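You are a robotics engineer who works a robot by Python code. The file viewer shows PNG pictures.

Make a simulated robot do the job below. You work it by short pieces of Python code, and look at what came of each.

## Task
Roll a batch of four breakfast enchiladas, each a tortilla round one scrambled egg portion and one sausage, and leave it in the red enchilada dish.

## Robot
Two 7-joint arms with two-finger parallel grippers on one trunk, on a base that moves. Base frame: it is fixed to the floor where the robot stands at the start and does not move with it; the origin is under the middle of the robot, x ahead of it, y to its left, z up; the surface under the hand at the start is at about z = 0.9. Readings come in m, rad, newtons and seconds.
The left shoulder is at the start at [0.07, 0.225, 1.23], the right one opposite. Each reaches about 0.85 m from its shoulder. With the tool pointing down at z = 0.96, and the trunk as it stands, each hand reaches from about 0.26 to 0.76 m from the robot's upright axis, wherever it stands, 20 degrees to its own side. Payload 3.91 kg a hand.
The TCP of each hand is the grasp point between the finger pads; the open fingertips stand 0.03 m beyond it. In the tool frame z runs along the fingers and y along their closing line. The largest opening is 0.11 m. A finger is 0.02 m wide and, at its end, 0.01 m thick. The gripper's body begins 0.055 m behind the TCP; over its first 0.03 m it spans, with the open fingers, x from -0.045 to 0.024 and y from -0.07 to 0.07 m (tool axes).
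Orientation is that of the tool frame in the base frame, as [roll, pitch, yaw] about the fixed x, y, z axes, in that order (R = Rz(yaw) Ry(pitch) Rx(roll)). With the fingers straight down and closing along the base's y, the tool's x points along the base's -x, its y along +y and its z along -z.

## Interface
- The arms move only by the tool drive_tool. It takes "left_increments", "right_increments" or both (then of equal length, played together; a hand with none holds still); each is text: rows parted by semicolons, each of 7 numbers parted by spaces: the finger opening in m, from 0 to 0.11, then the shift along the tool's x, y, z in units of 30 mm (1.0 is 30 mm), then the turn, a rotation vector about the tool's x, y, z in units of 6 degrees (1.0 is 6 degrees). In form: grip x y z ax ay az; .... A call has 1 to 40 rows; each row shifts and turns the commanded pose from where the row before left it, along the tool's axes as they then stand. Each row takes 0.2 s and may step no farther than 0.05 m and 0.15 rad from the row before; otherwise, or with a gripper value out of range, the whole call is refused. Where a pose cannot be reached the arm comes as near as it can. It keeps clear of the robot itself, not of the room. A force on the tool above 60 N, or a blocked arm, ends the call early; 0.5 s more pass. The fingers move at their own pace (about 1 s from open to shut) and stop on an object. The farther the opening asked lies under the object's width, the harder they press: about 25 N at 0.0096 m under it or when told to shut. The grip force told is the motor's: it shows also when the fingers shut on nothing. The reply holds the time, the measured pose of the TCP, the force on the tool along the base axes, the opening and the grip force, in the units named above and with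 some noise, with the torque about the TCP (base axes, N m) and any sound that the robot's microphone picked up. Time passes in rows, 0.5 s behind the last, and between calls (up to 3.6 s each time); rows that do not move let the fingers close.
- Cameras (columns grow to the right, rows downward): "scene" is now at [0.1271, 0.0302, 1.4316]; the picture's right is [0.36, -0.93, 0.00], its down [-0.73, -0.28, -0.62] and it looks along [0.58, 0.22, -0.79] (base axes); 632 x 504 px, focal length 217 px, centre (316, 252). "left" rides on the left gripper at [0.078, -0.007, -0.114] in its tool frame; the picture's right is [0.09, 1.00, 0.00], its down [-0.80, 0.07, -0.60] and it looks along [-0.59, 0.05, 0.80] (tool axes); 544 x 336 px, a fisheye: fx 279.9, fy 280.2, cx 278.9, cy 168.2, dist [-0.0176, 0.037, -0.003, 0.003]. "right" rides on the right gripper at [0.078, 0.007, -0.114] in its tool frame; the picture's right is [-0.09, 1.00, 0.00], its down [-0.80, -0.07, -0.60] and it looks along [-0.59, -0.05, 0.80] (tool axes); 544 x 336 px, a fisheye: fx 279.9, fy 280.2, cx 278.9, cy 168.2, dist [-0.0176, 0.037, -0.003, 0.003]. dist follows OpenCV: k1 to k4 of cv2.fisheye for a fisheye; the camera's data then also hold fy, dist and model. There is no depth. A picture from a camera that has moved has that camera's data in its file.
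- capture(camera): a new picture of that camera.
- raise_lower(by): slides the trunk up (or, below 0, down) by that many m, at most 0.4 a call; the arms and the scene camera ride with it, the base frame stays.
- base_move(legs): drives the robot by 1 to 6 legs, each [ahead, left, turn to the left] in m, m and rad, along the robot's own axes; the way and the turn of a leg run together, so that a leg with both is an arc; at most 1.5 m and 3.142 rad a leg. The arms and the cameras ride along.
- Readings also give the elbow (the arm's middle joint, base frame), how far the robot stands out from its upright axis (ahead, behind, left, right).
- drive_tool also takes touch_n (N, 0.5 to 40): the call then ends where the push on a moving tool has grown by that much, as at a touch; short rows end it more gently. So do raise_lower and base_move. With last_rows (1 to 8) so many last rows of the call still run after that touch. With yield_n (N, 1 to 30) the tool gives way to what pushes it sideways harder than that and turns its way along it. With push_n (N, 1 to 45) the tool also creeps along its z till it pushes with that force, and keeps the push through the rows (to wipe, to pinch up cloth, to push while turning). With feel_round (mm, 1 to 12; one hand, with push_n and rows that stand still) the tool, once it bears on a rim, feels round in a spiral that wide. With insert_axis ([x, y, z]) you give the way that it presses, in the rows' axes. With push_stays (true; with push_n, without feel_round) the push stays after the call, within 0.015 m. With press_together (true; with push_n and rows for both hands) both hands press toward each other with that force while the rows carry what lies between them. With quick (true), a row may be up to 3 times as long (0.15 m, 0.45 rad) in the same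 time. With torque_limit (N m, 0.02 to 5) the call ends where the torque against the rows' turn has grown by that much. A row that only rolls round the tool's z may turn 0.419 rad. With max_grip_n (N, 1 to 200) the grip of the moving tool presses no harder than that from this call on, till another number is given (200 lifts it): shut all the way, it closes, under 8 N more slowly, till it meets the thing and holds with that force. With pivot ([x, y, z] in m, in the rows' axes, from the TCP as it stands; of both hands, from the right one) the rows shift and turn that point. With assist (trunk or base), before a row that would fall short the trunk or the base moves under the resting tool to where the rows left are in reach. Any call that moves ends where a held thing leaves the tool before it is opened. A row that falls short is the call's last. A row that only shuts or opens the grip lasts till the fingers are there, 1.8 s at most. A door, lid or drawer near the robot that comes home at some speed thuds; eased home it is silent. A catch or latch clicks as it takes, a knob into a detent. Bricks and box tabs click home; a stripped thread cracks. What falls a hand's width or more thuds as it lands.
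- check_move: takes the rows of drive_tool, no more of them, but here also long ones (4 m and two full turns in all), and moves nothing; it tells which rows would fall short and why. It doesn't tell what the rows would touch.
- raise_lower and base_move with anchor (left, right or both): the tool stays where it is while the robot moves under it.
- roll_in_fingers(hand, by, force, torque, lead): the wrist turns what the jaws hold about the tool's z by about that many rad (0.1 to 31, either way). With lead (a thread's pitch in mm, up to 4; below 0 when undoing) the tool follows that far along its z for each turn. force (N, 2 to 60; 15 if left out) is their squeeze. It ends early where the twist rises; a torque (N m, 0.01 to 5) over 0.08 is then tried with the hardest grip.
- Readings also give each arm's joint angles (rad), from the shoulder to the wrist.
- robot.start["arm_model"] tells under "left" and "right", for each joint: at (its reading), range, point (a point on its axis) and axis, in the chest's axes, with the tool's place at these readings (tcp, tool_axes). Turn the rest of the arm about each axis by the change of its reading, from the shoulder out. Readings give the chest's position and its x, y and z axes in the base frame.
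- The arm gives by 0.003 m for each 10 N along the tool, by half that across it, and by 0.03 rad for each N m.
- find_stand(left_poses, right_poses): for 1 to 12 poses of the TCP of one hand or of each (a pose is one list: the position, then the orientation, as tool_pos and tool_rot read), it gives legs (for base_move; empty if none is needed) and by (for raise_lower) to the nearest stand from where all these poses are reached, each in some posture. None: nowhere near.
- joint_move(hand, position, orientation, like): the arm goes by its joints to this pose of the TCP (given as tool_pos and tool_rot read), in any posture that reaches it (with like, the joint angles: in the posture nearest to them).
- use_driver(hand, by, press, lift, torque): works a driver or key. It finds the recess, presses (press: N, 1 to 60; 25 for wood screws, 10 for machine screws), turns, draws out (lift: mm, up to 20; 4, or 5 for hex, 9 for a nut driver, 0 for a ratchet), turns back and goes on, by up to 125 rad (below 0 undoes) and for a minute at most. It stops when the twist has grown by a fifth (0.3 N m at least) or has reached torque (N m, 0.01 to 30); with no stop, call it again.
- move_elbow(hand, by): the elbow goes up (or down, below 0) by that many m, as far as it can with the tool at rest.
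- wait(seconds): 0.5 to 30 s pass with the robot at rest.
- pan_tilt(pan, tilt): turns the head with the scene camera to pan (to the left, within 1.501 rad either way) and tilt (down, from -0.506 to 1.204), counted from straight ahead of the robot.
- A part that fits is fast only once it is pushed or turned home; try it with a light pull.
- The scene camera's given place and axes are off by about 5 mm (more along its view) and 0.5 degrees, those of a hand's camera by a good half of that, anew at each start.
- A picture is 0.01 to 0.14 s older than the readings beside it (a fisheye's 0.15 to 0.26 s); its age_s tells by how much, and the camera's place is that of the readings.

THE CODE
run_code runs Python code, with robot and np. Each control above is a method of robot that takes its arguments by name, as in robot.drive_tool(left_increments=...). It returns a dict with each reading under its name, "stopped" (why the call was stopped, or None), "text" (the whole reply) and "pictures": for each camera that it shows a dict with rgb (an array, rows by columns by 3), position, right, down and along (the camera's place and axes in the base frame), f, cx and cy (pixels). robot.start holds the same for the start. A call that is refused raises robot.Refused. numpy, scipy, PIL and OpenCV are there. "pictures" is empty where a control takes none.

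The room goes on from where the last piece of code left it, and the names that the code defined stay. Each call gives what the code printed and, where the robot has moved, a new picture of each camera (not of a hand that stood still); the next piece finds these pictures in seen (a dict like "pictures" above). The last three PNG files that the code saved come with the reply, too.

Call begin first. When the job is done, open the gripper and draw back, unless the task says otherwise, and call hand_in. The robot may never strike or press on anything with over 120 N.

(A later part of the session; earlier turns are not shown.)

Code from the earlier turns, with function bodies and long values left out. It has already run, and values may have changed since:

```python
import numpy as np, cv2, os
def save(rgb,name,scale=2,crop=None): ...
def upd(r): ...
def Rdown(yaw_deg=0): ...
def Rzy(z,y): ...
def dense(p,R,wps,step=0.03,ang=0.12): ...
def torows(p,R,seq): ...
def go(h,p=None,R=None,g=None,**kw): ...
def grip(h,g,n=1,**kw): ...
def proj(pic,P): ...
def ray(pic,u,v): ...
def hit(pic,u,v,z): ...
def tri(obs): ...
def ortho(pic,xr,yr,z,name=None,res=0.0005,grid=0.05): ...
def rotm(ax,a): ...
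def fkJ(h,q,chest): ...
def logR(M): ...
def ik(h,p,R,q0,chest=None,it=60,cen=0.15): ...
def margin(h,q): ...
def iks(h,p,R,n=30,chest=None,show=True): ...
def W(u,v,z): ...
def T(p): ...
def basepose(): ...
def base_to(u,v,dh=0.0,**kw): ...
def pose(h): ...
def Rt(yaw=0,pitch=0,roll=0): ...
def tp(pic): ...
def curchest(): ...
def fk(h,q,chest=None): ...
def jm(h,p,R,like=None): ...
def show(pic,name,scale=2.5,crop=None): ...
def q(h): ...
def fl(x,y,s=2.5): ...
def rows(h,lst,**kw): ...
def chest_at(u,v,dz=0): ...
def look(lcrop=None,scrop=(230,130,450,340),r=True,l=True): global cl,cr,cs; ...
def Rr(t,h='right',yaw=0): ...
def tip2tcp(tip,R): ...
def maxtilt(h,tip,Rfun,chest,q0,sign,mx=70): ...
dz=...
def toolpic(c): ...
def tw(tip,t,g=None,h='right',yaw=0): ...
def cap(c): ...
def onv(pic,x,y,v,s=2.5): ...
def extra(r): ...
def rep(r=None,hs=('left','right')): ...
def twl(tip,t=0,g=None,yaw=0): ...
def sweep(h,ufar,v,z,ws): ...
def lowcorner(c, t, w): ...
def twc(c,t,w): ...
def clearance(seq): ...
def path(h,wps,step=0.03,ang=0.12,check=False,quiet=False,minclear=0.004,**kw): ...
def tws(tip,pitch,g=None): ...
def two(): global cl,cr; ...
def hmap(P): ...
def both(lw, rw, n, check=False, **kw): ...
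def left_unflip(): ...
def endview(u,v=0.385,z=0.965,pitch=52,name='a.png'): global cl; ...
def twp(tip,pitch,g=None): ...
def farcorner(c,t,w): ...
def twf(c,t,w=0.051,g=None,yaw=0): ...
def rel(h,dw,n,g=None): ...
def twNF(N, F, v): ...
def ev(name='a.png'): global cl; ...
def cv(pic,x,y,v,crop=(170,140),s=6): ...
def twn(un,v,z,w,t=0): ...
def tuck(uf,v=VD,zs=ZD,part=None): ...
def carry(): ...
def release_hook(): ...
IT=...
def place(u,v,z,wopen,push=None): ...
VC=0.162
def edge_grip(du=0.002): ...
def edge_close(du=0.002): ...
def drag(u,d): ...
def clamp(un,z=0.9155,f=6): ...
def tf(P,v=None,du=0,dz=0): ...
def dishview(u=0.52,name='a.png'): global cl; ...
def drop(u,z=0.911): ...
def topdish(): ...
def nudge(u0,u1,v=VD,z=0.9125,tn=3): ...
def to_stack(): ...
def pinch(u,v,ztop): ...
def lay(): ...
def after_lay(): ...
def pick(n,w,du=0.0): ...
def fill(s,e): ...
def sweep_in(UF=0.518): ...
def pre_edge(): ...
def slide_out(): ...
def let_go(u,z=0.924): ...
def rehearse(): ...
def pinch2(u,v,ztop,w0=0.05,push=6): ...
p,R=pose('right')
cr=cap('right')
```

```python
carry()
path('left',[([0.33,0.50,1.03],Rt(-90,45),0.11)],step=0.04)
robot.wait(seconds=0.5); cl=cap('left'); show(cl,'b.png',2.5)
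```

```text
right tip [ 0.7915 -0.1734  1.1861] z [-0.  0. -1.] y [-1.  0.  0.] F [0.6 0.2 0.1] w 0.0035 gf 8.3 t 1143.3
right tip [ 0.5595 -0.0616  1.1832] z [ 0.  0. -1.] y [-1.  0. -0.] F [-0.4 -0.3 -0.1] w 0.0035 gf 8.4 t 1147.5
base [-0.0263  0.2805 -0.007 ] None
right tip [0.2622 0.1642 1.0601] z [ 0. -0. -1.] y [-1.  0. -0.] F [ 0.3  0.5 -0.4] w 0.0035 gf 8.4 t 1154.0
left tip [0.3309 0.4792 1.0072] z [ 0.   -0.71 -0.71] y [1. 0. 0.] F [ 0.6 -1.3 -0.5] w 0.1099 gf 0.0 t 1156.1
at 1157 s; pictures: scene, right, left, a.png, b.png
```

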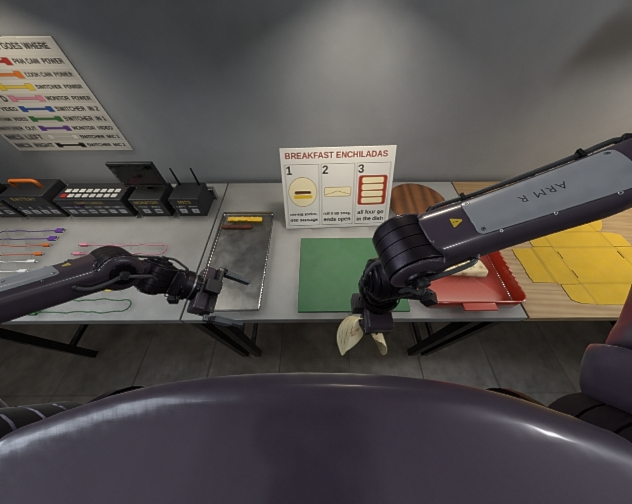

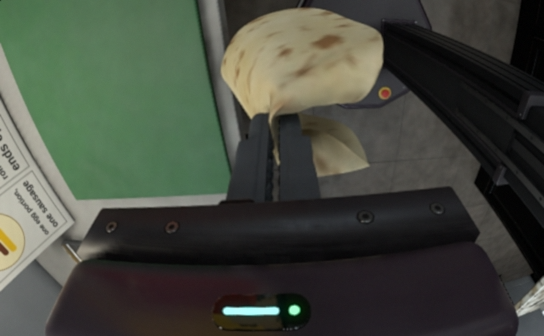

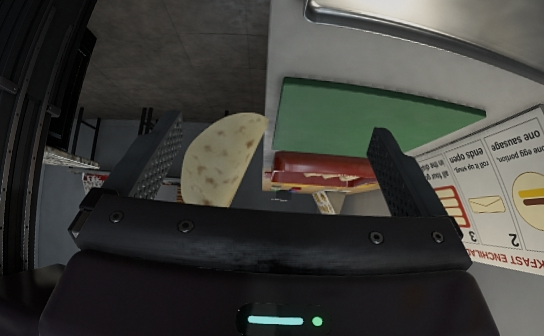

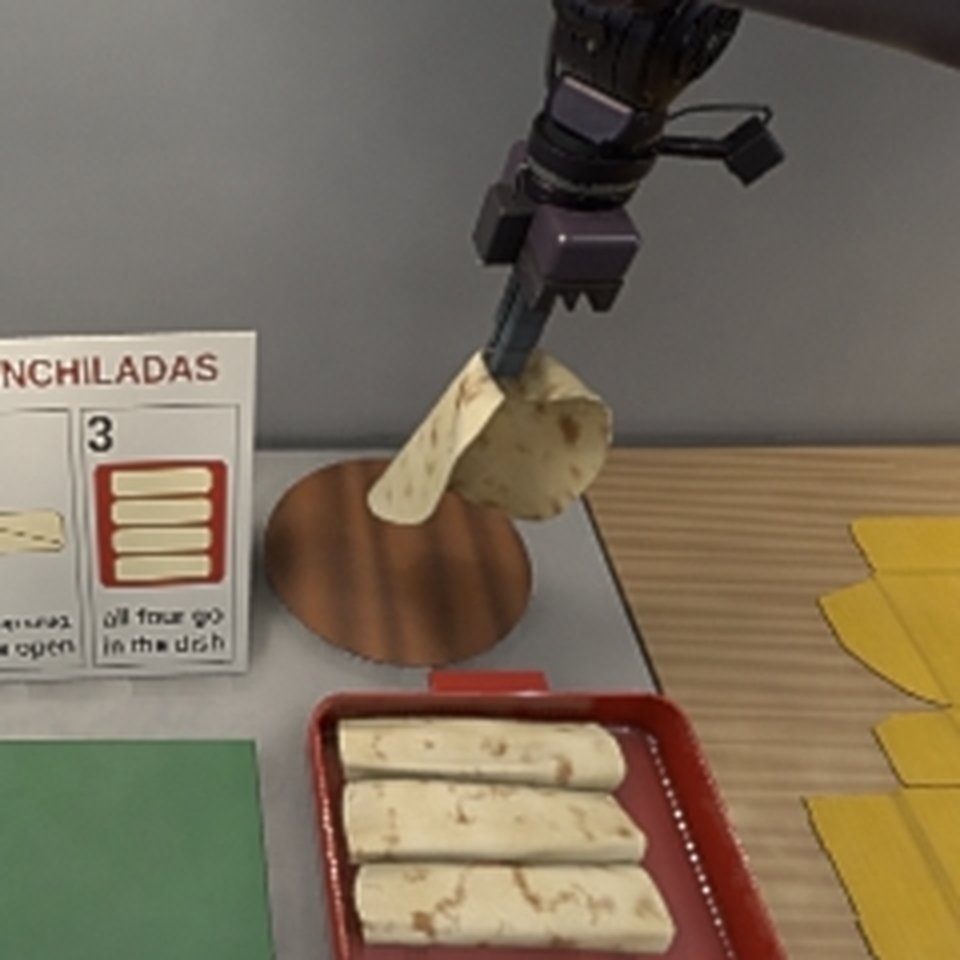

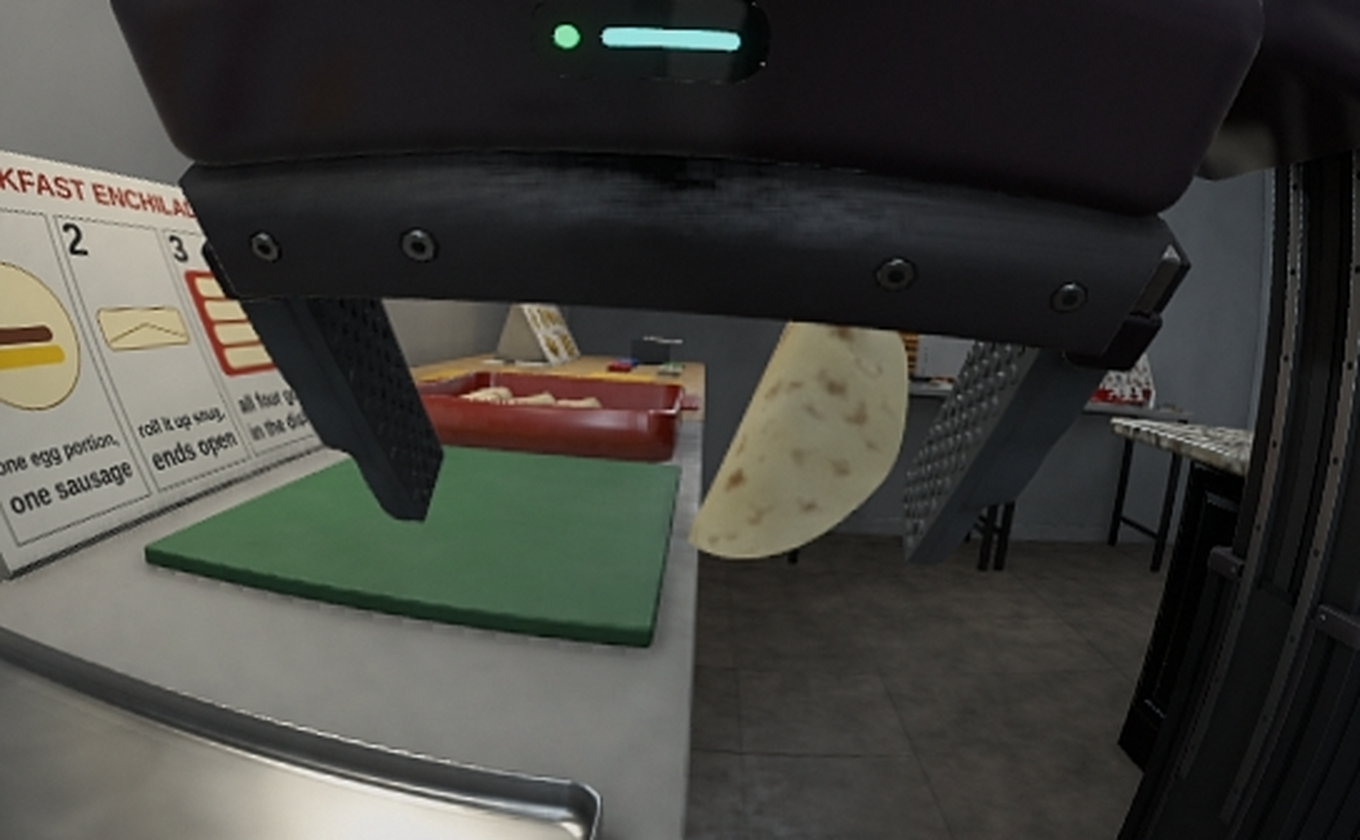

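```python
lay()
```

```text
right tip [0.3603 0.1642 1.0343] z [ 0. -0. -1.] y [-1.  0. -0.] F [0.5 0.9 0.2] w 0.0035 gf 8.7 t 1163.5
right tip [0.4814 0.1638 0.9353] z [-0.42 -0.   -0.91] y [-0.91  0.    0.42] F [-1.   0.6 -0.1] w 0.0038 gf 7.8 t 1167.7
at 1168 s; pictures: scene, right, a.png
```

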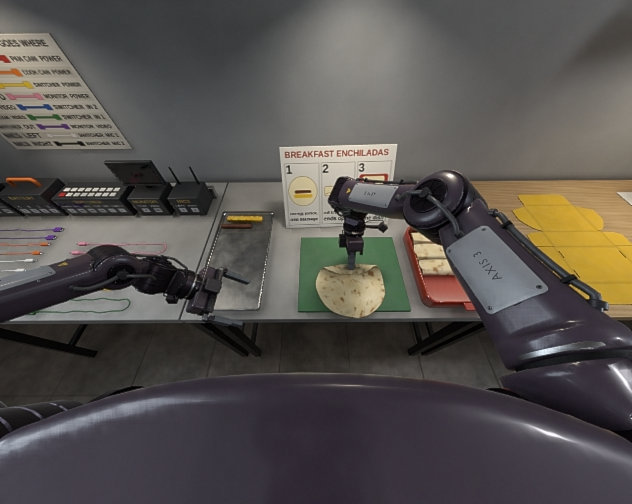

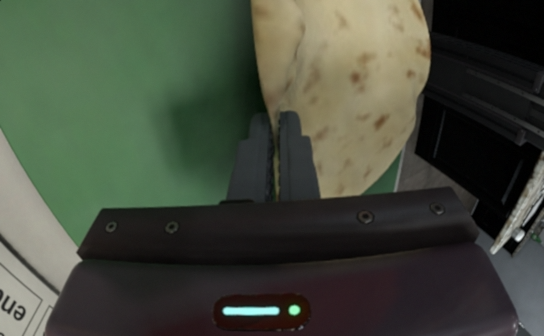

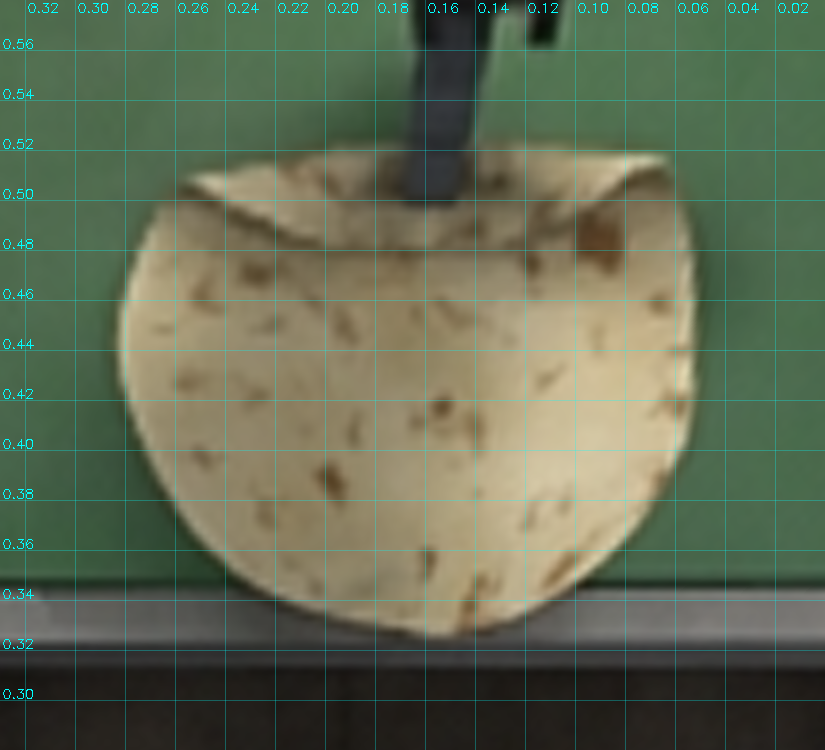

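```python
after_lay()
```

```text
right tip [0.4397 0.1648 1.0301] z [-0.01 -0.   -1.  ] y [-1.   -0.    0.01] F [-0.4  0.1  0.3] w 0.1095 gf 0.0 t 1172.2
base [ 0.0468  0.285  -0.005 ] None
right tip [0.4198 0.131  1.0381] z [-0.  0. -1.] y [-1. -0.  0.] F [-0.7  0.4  0.3] w 0.1095 gf 0.1 t 1175.2
left tip [0.4603 0.3587 0.9476] z [-0.   -0.79 -0.61] y [ 1. -0. -0.] F [ 0.1 -0.   0.5] w 0.1099 gf 0.0 t 1176.7
right tip [ 0.4598 -0.0196  1.0615] z [ 0.   -0.01 -1.  ] y [-1.  0. -0.] F [ 0.2  0.2 -0.3] w 0.1095 gf 0.2 t 1179.1
left tip [0.6498 0.5856 1.0315] z [ 0.  0. -1.] y [1. 0. 0.] F [ 0.   0.8 -0.7] w 0.1099 gf 0.2 t 1181.9
at 1182 s; pictures: scene, right, left, a.png, b.png, c.png
```

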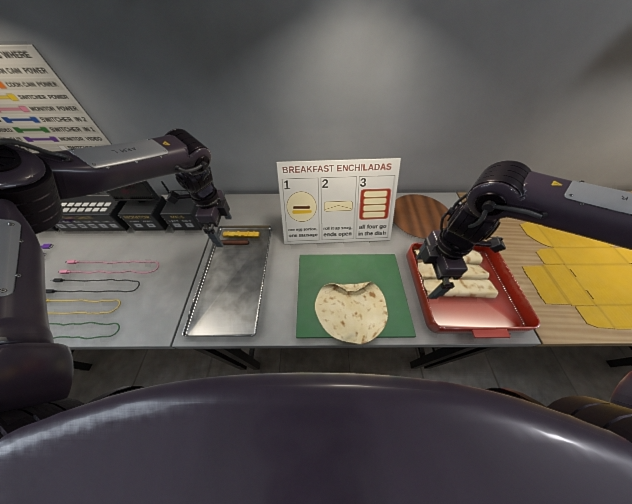

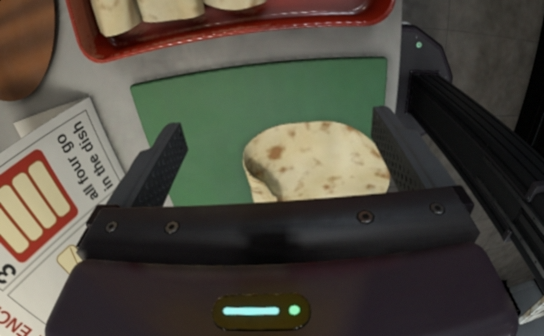

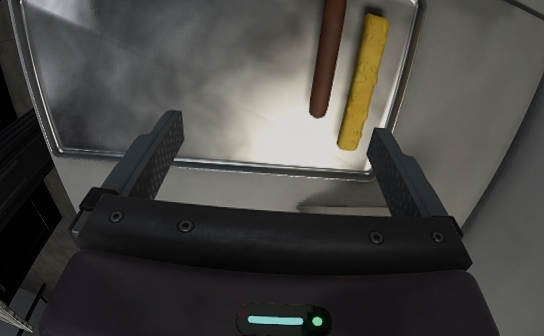

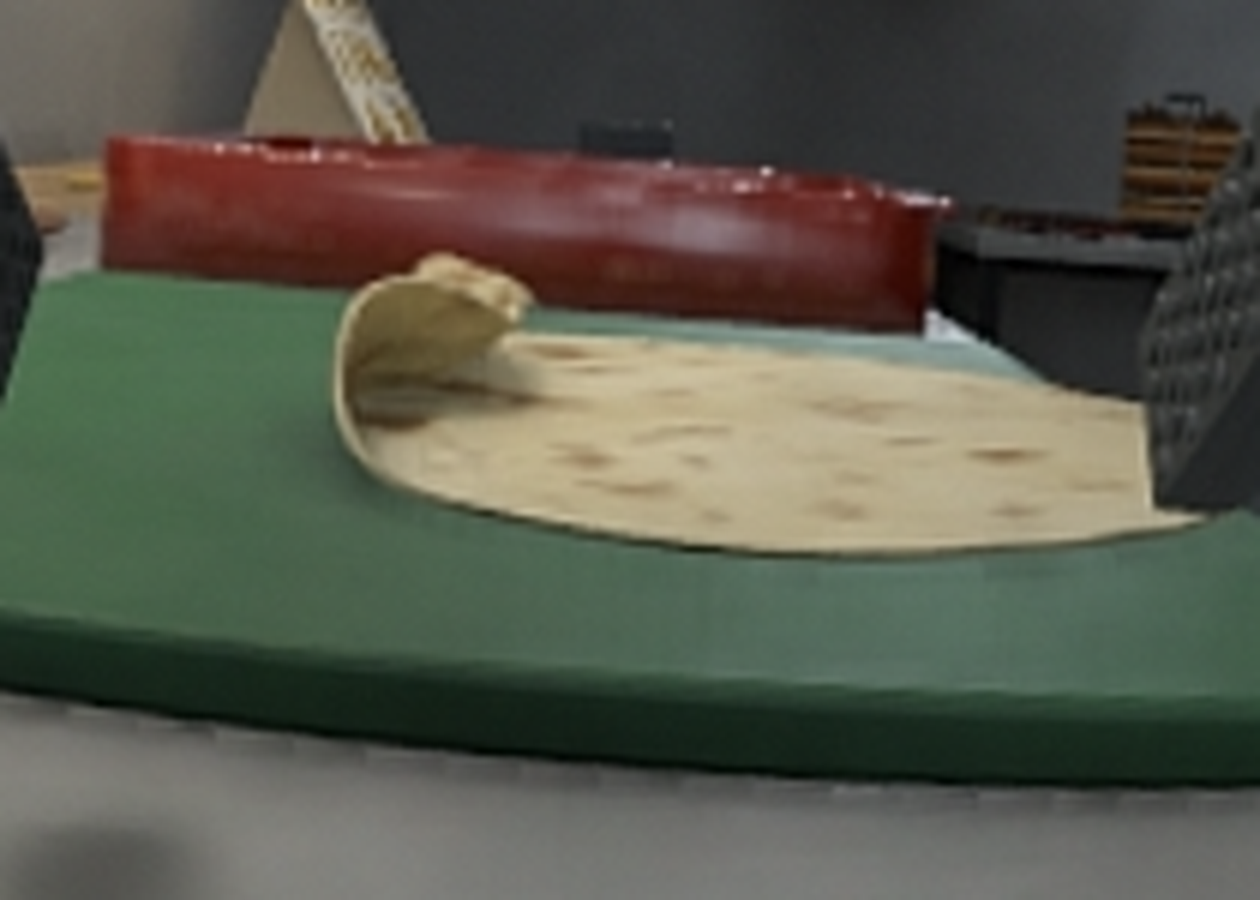

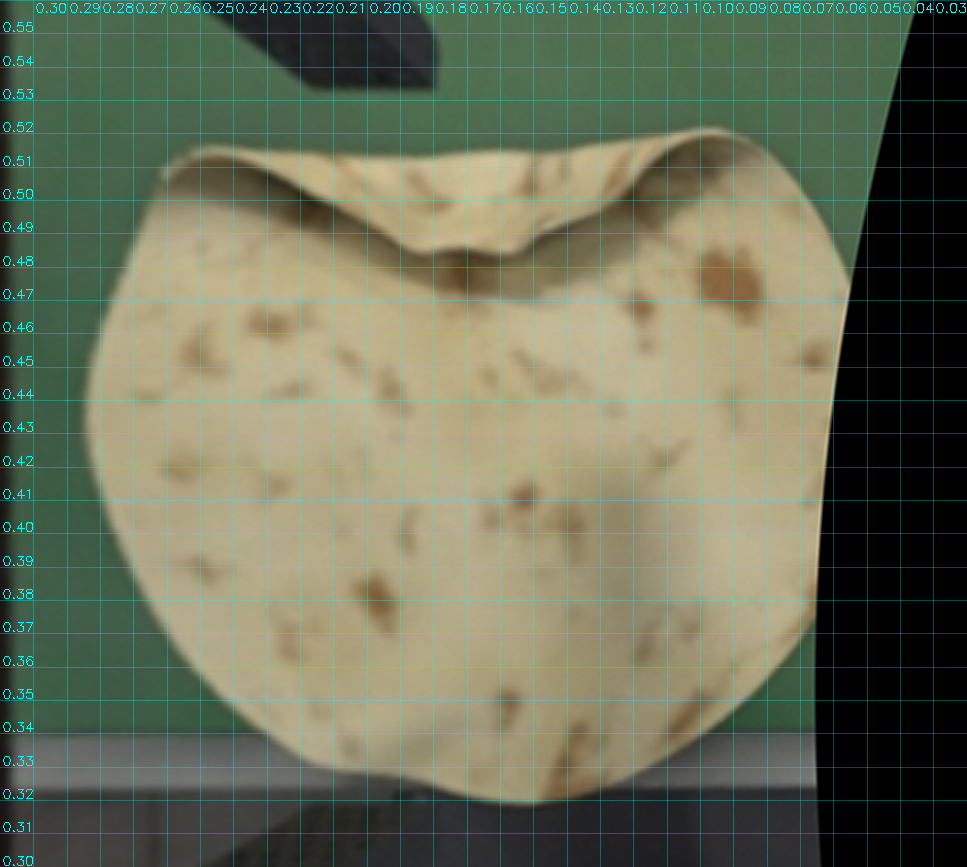

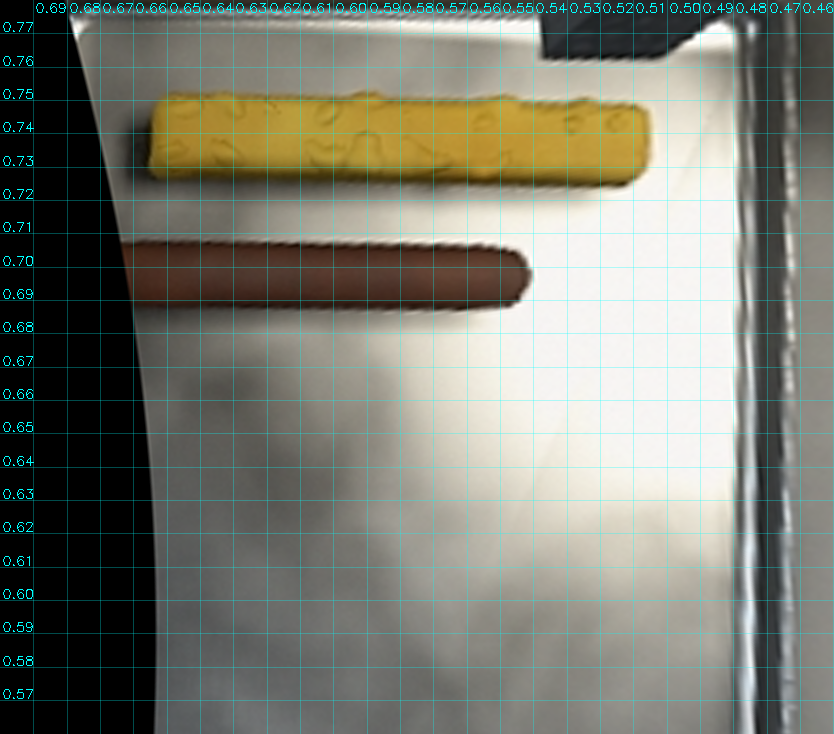

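```python
IT['S4']=(0.697,0.606,0.01); IT['E4']=(0.738,0.580,0.02)
path('left',[twl([0.697,0.606,0.99],0,0.034),twl([0.697,0.606,0.907],0,0.034),twl([0.738,0.58,0.99],0,0.034),twl([0.738,0.58,0.907],0,0.034)],check=True)
dz=pick('S4',0.034,du=-0.002); place(0.451,VC+0.002,0.9135+dz,0.028)
path('left',[twl([0.48,0.3,1.0],0,0.11),twl([0.74,0.58,1.0],0,0.11)],step=0.04,max_grip_n=200)
robot.wait(seconds=0.5)
cl=cap('left'); ortho(cl,(0.68,0.82),(0.47,0.68),0.914,'c.png',res=0.0002,grid=0.01)
```

```text
left hand would fall short: row 7, 9, 10, 11, 12, 13 (row 7: joint 3 at its end (1 is at the shoulder); short by 0.012 m and 0.0 rad; the last pose is in reach with the trunk moved by -0.05 m; with assist the robot looks for a place from which the rows are in reach)
left tip [0.6964 0.6077 0.9622] z [ 0. -0. -1.] y [ 1. -0.  0.] F [ 0.3  0.4 -0.3] w 0.0338 gf 0.1 t 1184.5
left tip [0.6964 0.6074 0.9622] z [-0. -0. -1.] y [ 1. -0. -0.] F [-0.  -0.2 -0.2] w 0.0338 gf 0.1 t 1184.8
left tip [0.6952 0.605  0.9322] z [-0. -0. -1.] y [ 1.   -0.02 -0.  ] F [-0.7  0.4  0.1] w 0.0338 gf 0.0 t 1185.7
left tip [0.6951 0.6048 0.9205] z [-0.  0. -1.] y [ 1.   -0.02 -0.  ] F [ 0.1 -0.1  0.8] w 0.0338 gf 0.1 t 1187.0
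   >> stopped in row 4 (left hand): the force on the tool changed by as much as was asked; the commanded pose now lies on the row's line, as far along as the tool got
Traceback (most recent call last):
  File "code173", line 3, in <module>
    dz=pick('S4',0.034,du=-0.002); place(0.451,VC+0.002,0.9135+dz,0.028)
  File "code144", line 11, in pick
    assert z<0.9105, z
           ^^^^^^^^
AssertionError: 0.9205
at 1187 s; pictures: scene, left
```

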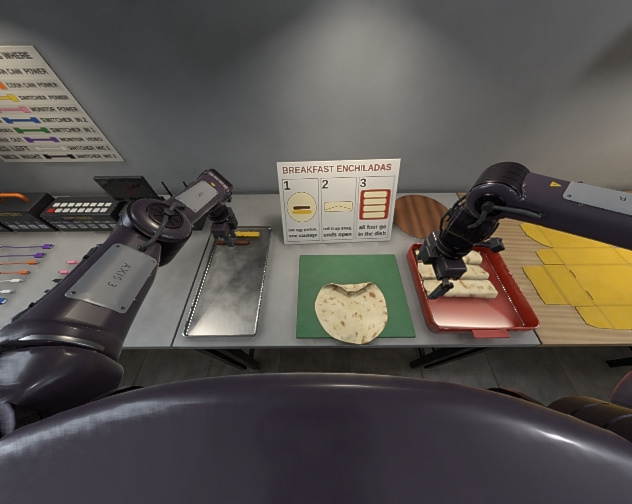

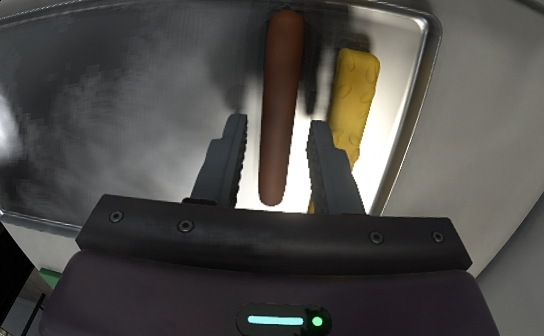

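```python
path('left',[twl([0.695,0.605,0.99],0,0.034)],step=0.015)
path('left',[twl([0.62,0.605,1.0],0,0.11)],step=0.03)
base_to(0.125,0.29)
path('left',[twl([0.72,0.59,1.0],0,0.11)],step=0.03)
robot.wait(seconds=0.5)
cl=cap('left'); ortho(cl,(0.66,0.81),(0.47,0.70),0.914,'c.png',res=0.0002,grid=0.01)
path('left',[twl([0.697,0.606,0.99],0,0.034),twl([0.697,0.606,0.907],0,0.034),twl([0.738,0.58,0.99],0,0.034),twl([0.738,0.58,0.907],0,0.034),twl([0.738,0.58,0.98],0,0.034),twl([0.45,0.45,0.985],0,0.03),twl([0.411,VC,0.915],0,0.03)],check=True)
```

```text
left tip [0.6934 0.6044 0.9901] z [-0. -0. -1.] y [ 1.  0. -0.] F [0.4 0.  0.5] w 0.0338 gf 0.1 t 1188.6
left tip [0.6201 0.605  0.9994] z [ 0. -0. -1.] y [1. 0. 0.] F [-0.5  0.2 -0.5] w 0.1094 gf 0.0 t 1190.8
base [ 0.1261  0.287  -0.008 ] None
left tip [0.72   0.5872 1.001 ] z [ 0. -0. -1.] y [1. 0. 0.] F [ 0.1  0.5 -0.5] w 0.1094 gf 0.0 t 1193.3
every row is in reach
at 1194 s; pictures: scene, right, left, c.png
```

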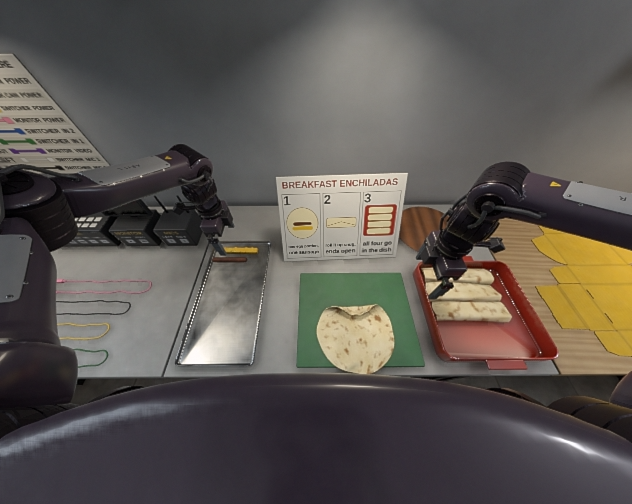

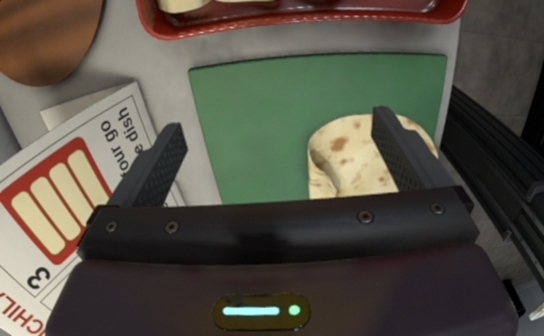

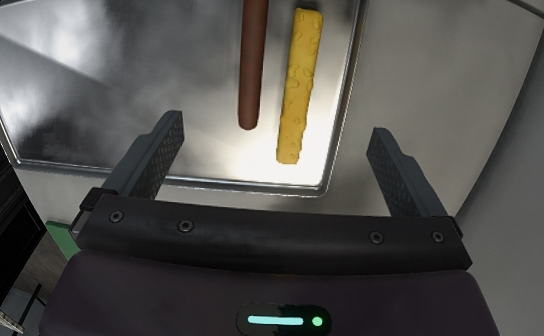

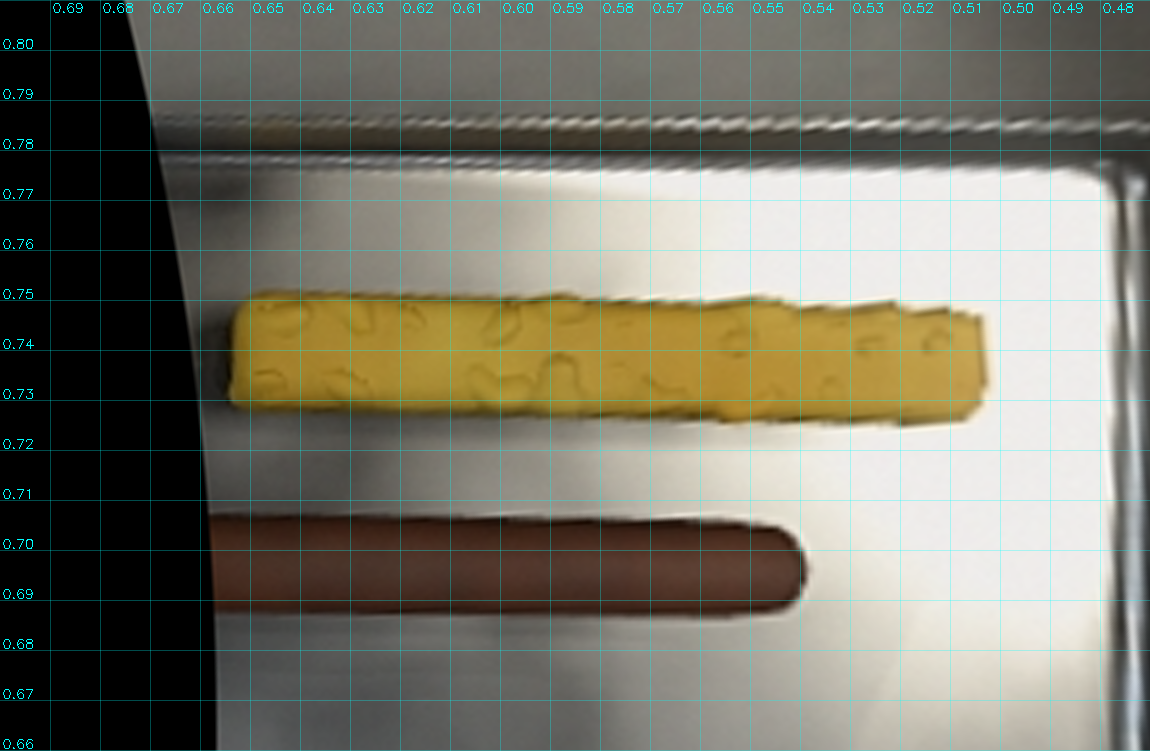

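```python
dz=pick('S4',0.034,du=-0.002); place(0.451,VC+0.002,0.9135+dz,0.028)
```

```text
left tip [0.6925 0.61   0.9603] z [ 0. -0. -1.] y [ 1.   -0.01  0.  ] F [ 0.4 -0.9 -0.3] w 0.0337 gf 0.1 t 1195.1
left tip [0.694  0.6082 0.9597] z [ 0. -0. -1.] y [ 1.   -0.01  0.  ] F [ 0.2 -0.3  0.1] w 0.0337 gf 0.1 t 1195.4
left tip [0.6956 0.6066 0.9339] z [ 0. -0. -1.] y [ 1.   -0.01  0.  ] F [-0.5  0.8 -0.2] w 0.0337 gf 0.0 t 1196.4
left tip [0.6956 0.6063 0.908 ] z [-0. -0. -1.] y [ 1.   -0.02 -0.  ] F [-0.   0.3 -0.8] w 0.0337 gf 0.0 t 1198.1
left tip [0.6958 0.6066 0.9084] z [-0.01  0.   -1.  ] y [ 1.   -0.01 -0.01] F [0.  0.1 0.1] w 0.0191 gf 3.4 t 1199.6
left tip [0.6936 0.6045 0.9765] z [ 0. -0. -1.] y [ 1.   -0.01  0.  ] F [0.6 0.5 0. ] w 0.0191 gf 3.2 t 1201.0
left tip [0.4495 0.1654 0.9386] z [-0.  0. -1.] y [ 1.   -0.01 -0.  ] F [ 0.4  1.1 -0.1] w 0.0191 gf 2.7 t 1206.6
left tip [0.4519 0.1643 0.9179] z [ 0.  0. -1.] y [1.   0.01 0.  ] F [-0.   0.9  0.2] w 0.0191 gf 3.2 t 1207.9
left tip [0.4519 0.1643 0.9182] z [ 0.  0. -1.] y [1. 0. 0.] F [ 0.3 -0.2 -0.1] w 0.0277 gf 0.1 t 1208.6
left tip [0.4506 0.1661 0.9806] z [ 0. -0. -1.] y [ 1. -0.  0.] F [-0.3 -0.7 -0.3] w 0.0277 gf 0.2 t 1210.1
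at 1210 s; pictures: scene, left, a.png
```

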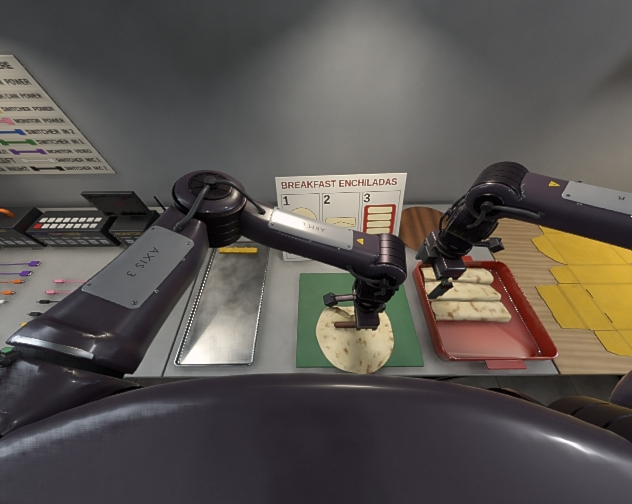

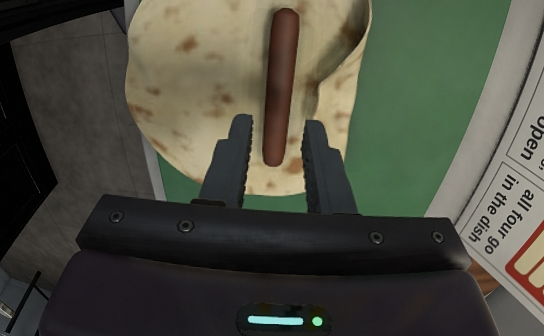

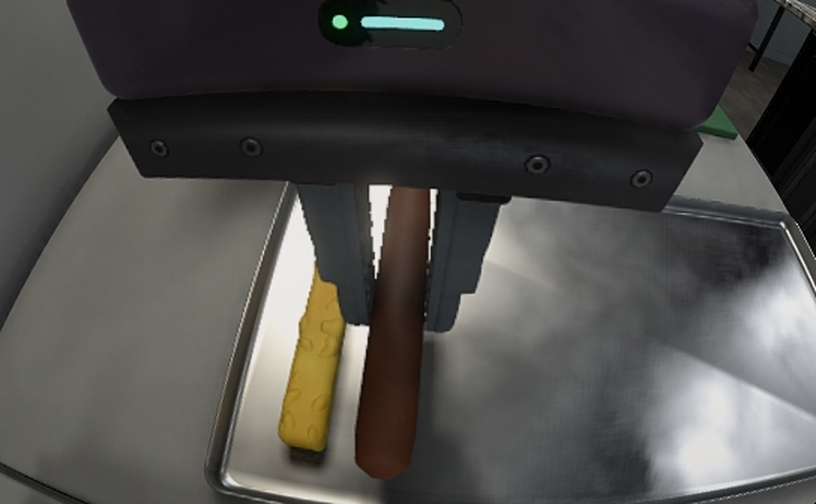

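```python
path('left',[twl([0.50,0.42,1.0],0,0.038),twl([0.66,0.58,1.0],0,0.038)],step=0.04,max_grip_n=200)
IT['E4']=(0.7385,0.579,0.02)
dz=pick('E4',0.038)
path('left',[twl([0.62,0.56,0.985],0,0.005)],step=0.03)
place(0.411,VC+0.002,0.9140+dz,0.036,push=0.427)
path('left',[twl([0.461,VC,0.98],0,0.11)],step=0.03,max_grip_n=200); grip('left',0.11,1)
cl=cap('left'); ortho(cl,(0.30,0.56),(0.02,0.31),0.922,'c.png',res=0.0003,grid=0.01)
```

```text
left tip [0.661  0.5791 0.9985] z [ 0. -0. -1.] y [ 1. -0.  0.] F [ 0.4 -0.7  0.4] w 0.0381 gf 0.0 t 1213.6
left tip [0.7366 0.5789 0.9609] z [-0.  0. -1.] y [ 1.   -0.02 -0.  ] F [-0.4 -0.   0.1] w 0.0381 gf 0.1 t 1215.6
left tip [0.7367 0.5789 0.9611] z [-0. -0. -1.] y [ 1.   -0.02 -0.  ] F [ 0.4 -0.1 -0. ] w 0.0381 gf 0.2 t 1215.9
left tip [0.7398 0.5803 0.9367] z [ 0.  0. -1.] y [ 1.   -0.02  0.  ] F [ 0.1 -0.2  0.3] w 0.0381 gf 0.0 t 1216.8
left tip [0.7379 0.5774 0.9057] z [-0.  0. -1.] y [ 1.   -0.02 -0.  ] F [-0.2 -0.5  0.6] w 0.0381 gf 0.1 t 1218.4
left tip [0.7373 0.5763 0.9062] z [ 0.  0. -1.] y [ 1.   -0.02  0.  ] F [-0.  -0.2  0. ] w 0.0267 gf 4.0 t 1220.4
left tip [0.7388 0.581  0.9774] z [ 0.  0. -1.] y [ 1.   -0.02  0.  ] F [ 0.1  0.8 -1.3] w 0.0267 gf 4.3 t 1222.0
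left tip [0.6213 0.5598 0.9825] z [-0.01 -0.   -1.  ] y [ 1.   -0.   -0.01] F [-0.9 -0.9 -0.4] w 0.0267 gf 3.0 t 1223.5
left tip [0.412  0.1637 0.9391] z [ 0.  0. -1.] y [1. 0. 0.] F [-0.3  0.3  0. ] w 0.0267 gf 3.8 t 1228.8
left tip [0.4099 0.1633 0.9166] z [ 0.  0. -1.] y [1. 0. 0.] F [-0.5  0.6 -0.7] w 0.0267 gf 4.2 t 1230.1
left tip [0.4278 0.1648 0.9181] z [ 0. -0. -1.] y [1. 0. 0.] F [-1.5 -0.  -1.4] w 0.0267 gf 3.6 t 1231.3
left tip [0.4279 0.1648 0.9185] z [ 0. -0. -1.] y [1. 0. 0.] F [-0.1 -0.3 -0.5] w 0.0355 gf 0.1 t 1232.1
left tip [0.4258 0.1633 0.98  ] z [ 0. -0. -1.] y [1. 0. 0.] F [ 0.2  0.3 -0.2] w 0.0355 gf 0.1 t 1233.6
left tip [0.4616 0.1614 0.9796] z [-0.  0. -1.] y [ 1.  0. -0.] F [ 0.8 -0.8  0.4] w 0.1099 gf 0.1 t 1234.5
left tip [0.4623 0.1612 0.9795] z [-0.  0. -1.] y [ 1.  0. -0.] F [ 0.1  0.3 -0. ] w 0.1099 gf 0.1 t 1235.4
at 1235 s; pictures: scene, left, b.png, c.png
```

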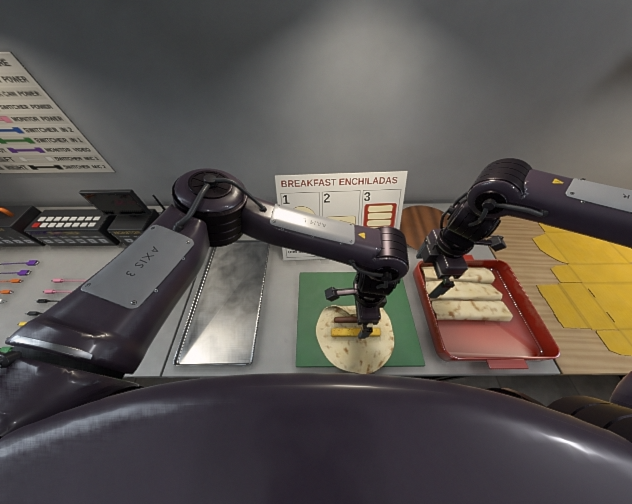

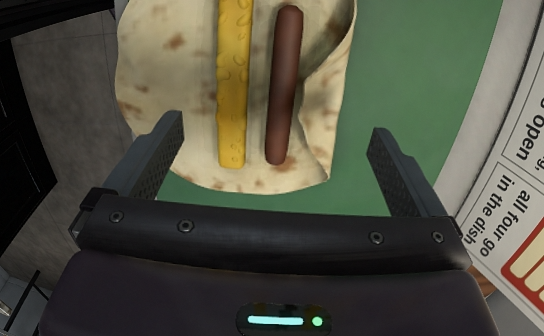

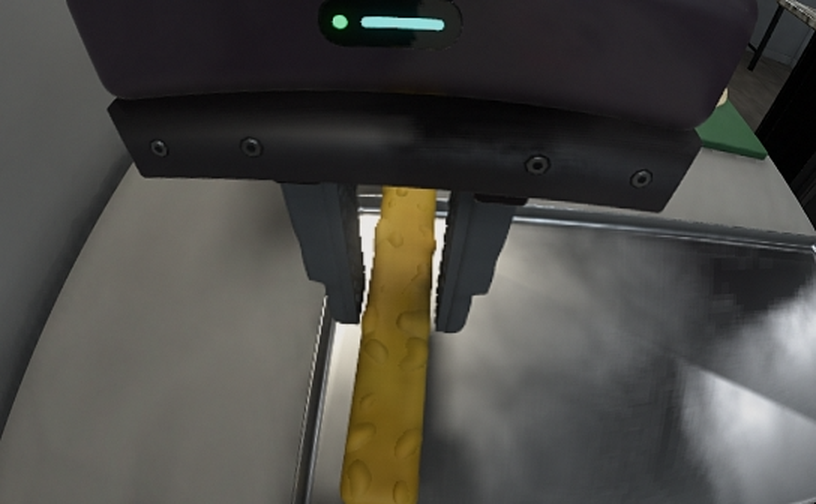

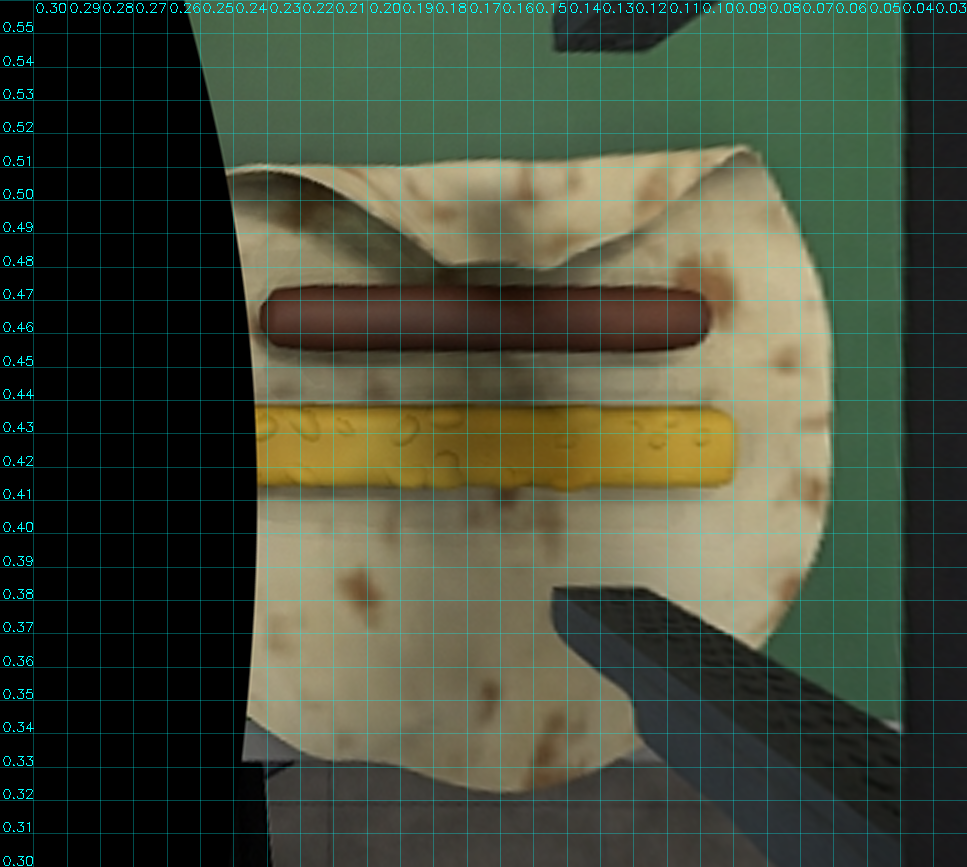

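```python
path('left',[twl([0.50,0.30,1.03],0,0.11)],step=0.04)
base_to(0.05,0.28)
sweep_in()
```

```text
left tip [0.4992 0.299  1.03  ] z [ 0.  0. -1.] y [1. 0. 0.] F [-0.4 -0.   0.1] w 0.1099 gf 0.1 t 1236.8
base [ 0.0513  0.2784 -0.005 ] None
left tip [0.4733 0.3697 1.0039] z [-0.01 -0.57 -0.82] y [ 1.   -0.   -0.01] F [-0.5 -0.  -0.1] w 0.1099 gf 0.1 t 1240.7
left tip [0.4689 0.3614 0.9463] z [ 0.01 -0.79 -0.61] y [1.   0.01 0.  ] F [0.5 0.3 1.1] w 0.1099 gf 0.1 t 1241.8
right tip [0.4629 0.1606 0.9398] z [-0. -0. -1.] y [-1.  0.  0.] F [-0.   0.4  0.5] w 0.1095 gf 0.1 t 1244.7
right tip [0.4635 0.1619 0.9158] z [ 0.  0. -1.] y [-1. -0. -0.] F [-0.3 -0.7  0.4] w 0.1095 gf 0.1 t 1245.9
right tip [0.4871 0.1631 0.9191] z [-0.  0. -1.] y [-1. -0.  0.] F [-1.1  0.3  0.6] w 0.0618 gf 0.0 t 1248.3
right tip [0.488 0.161 0.917] z [ 0. -0. -1.] y [-1.  0. -0.] F [-0.4 -0.5  0.1] w 0.058 gf 0.4 t 1249.6
at 1250 s; pictures: scene, right, left, a.png, b.png, c.png
```

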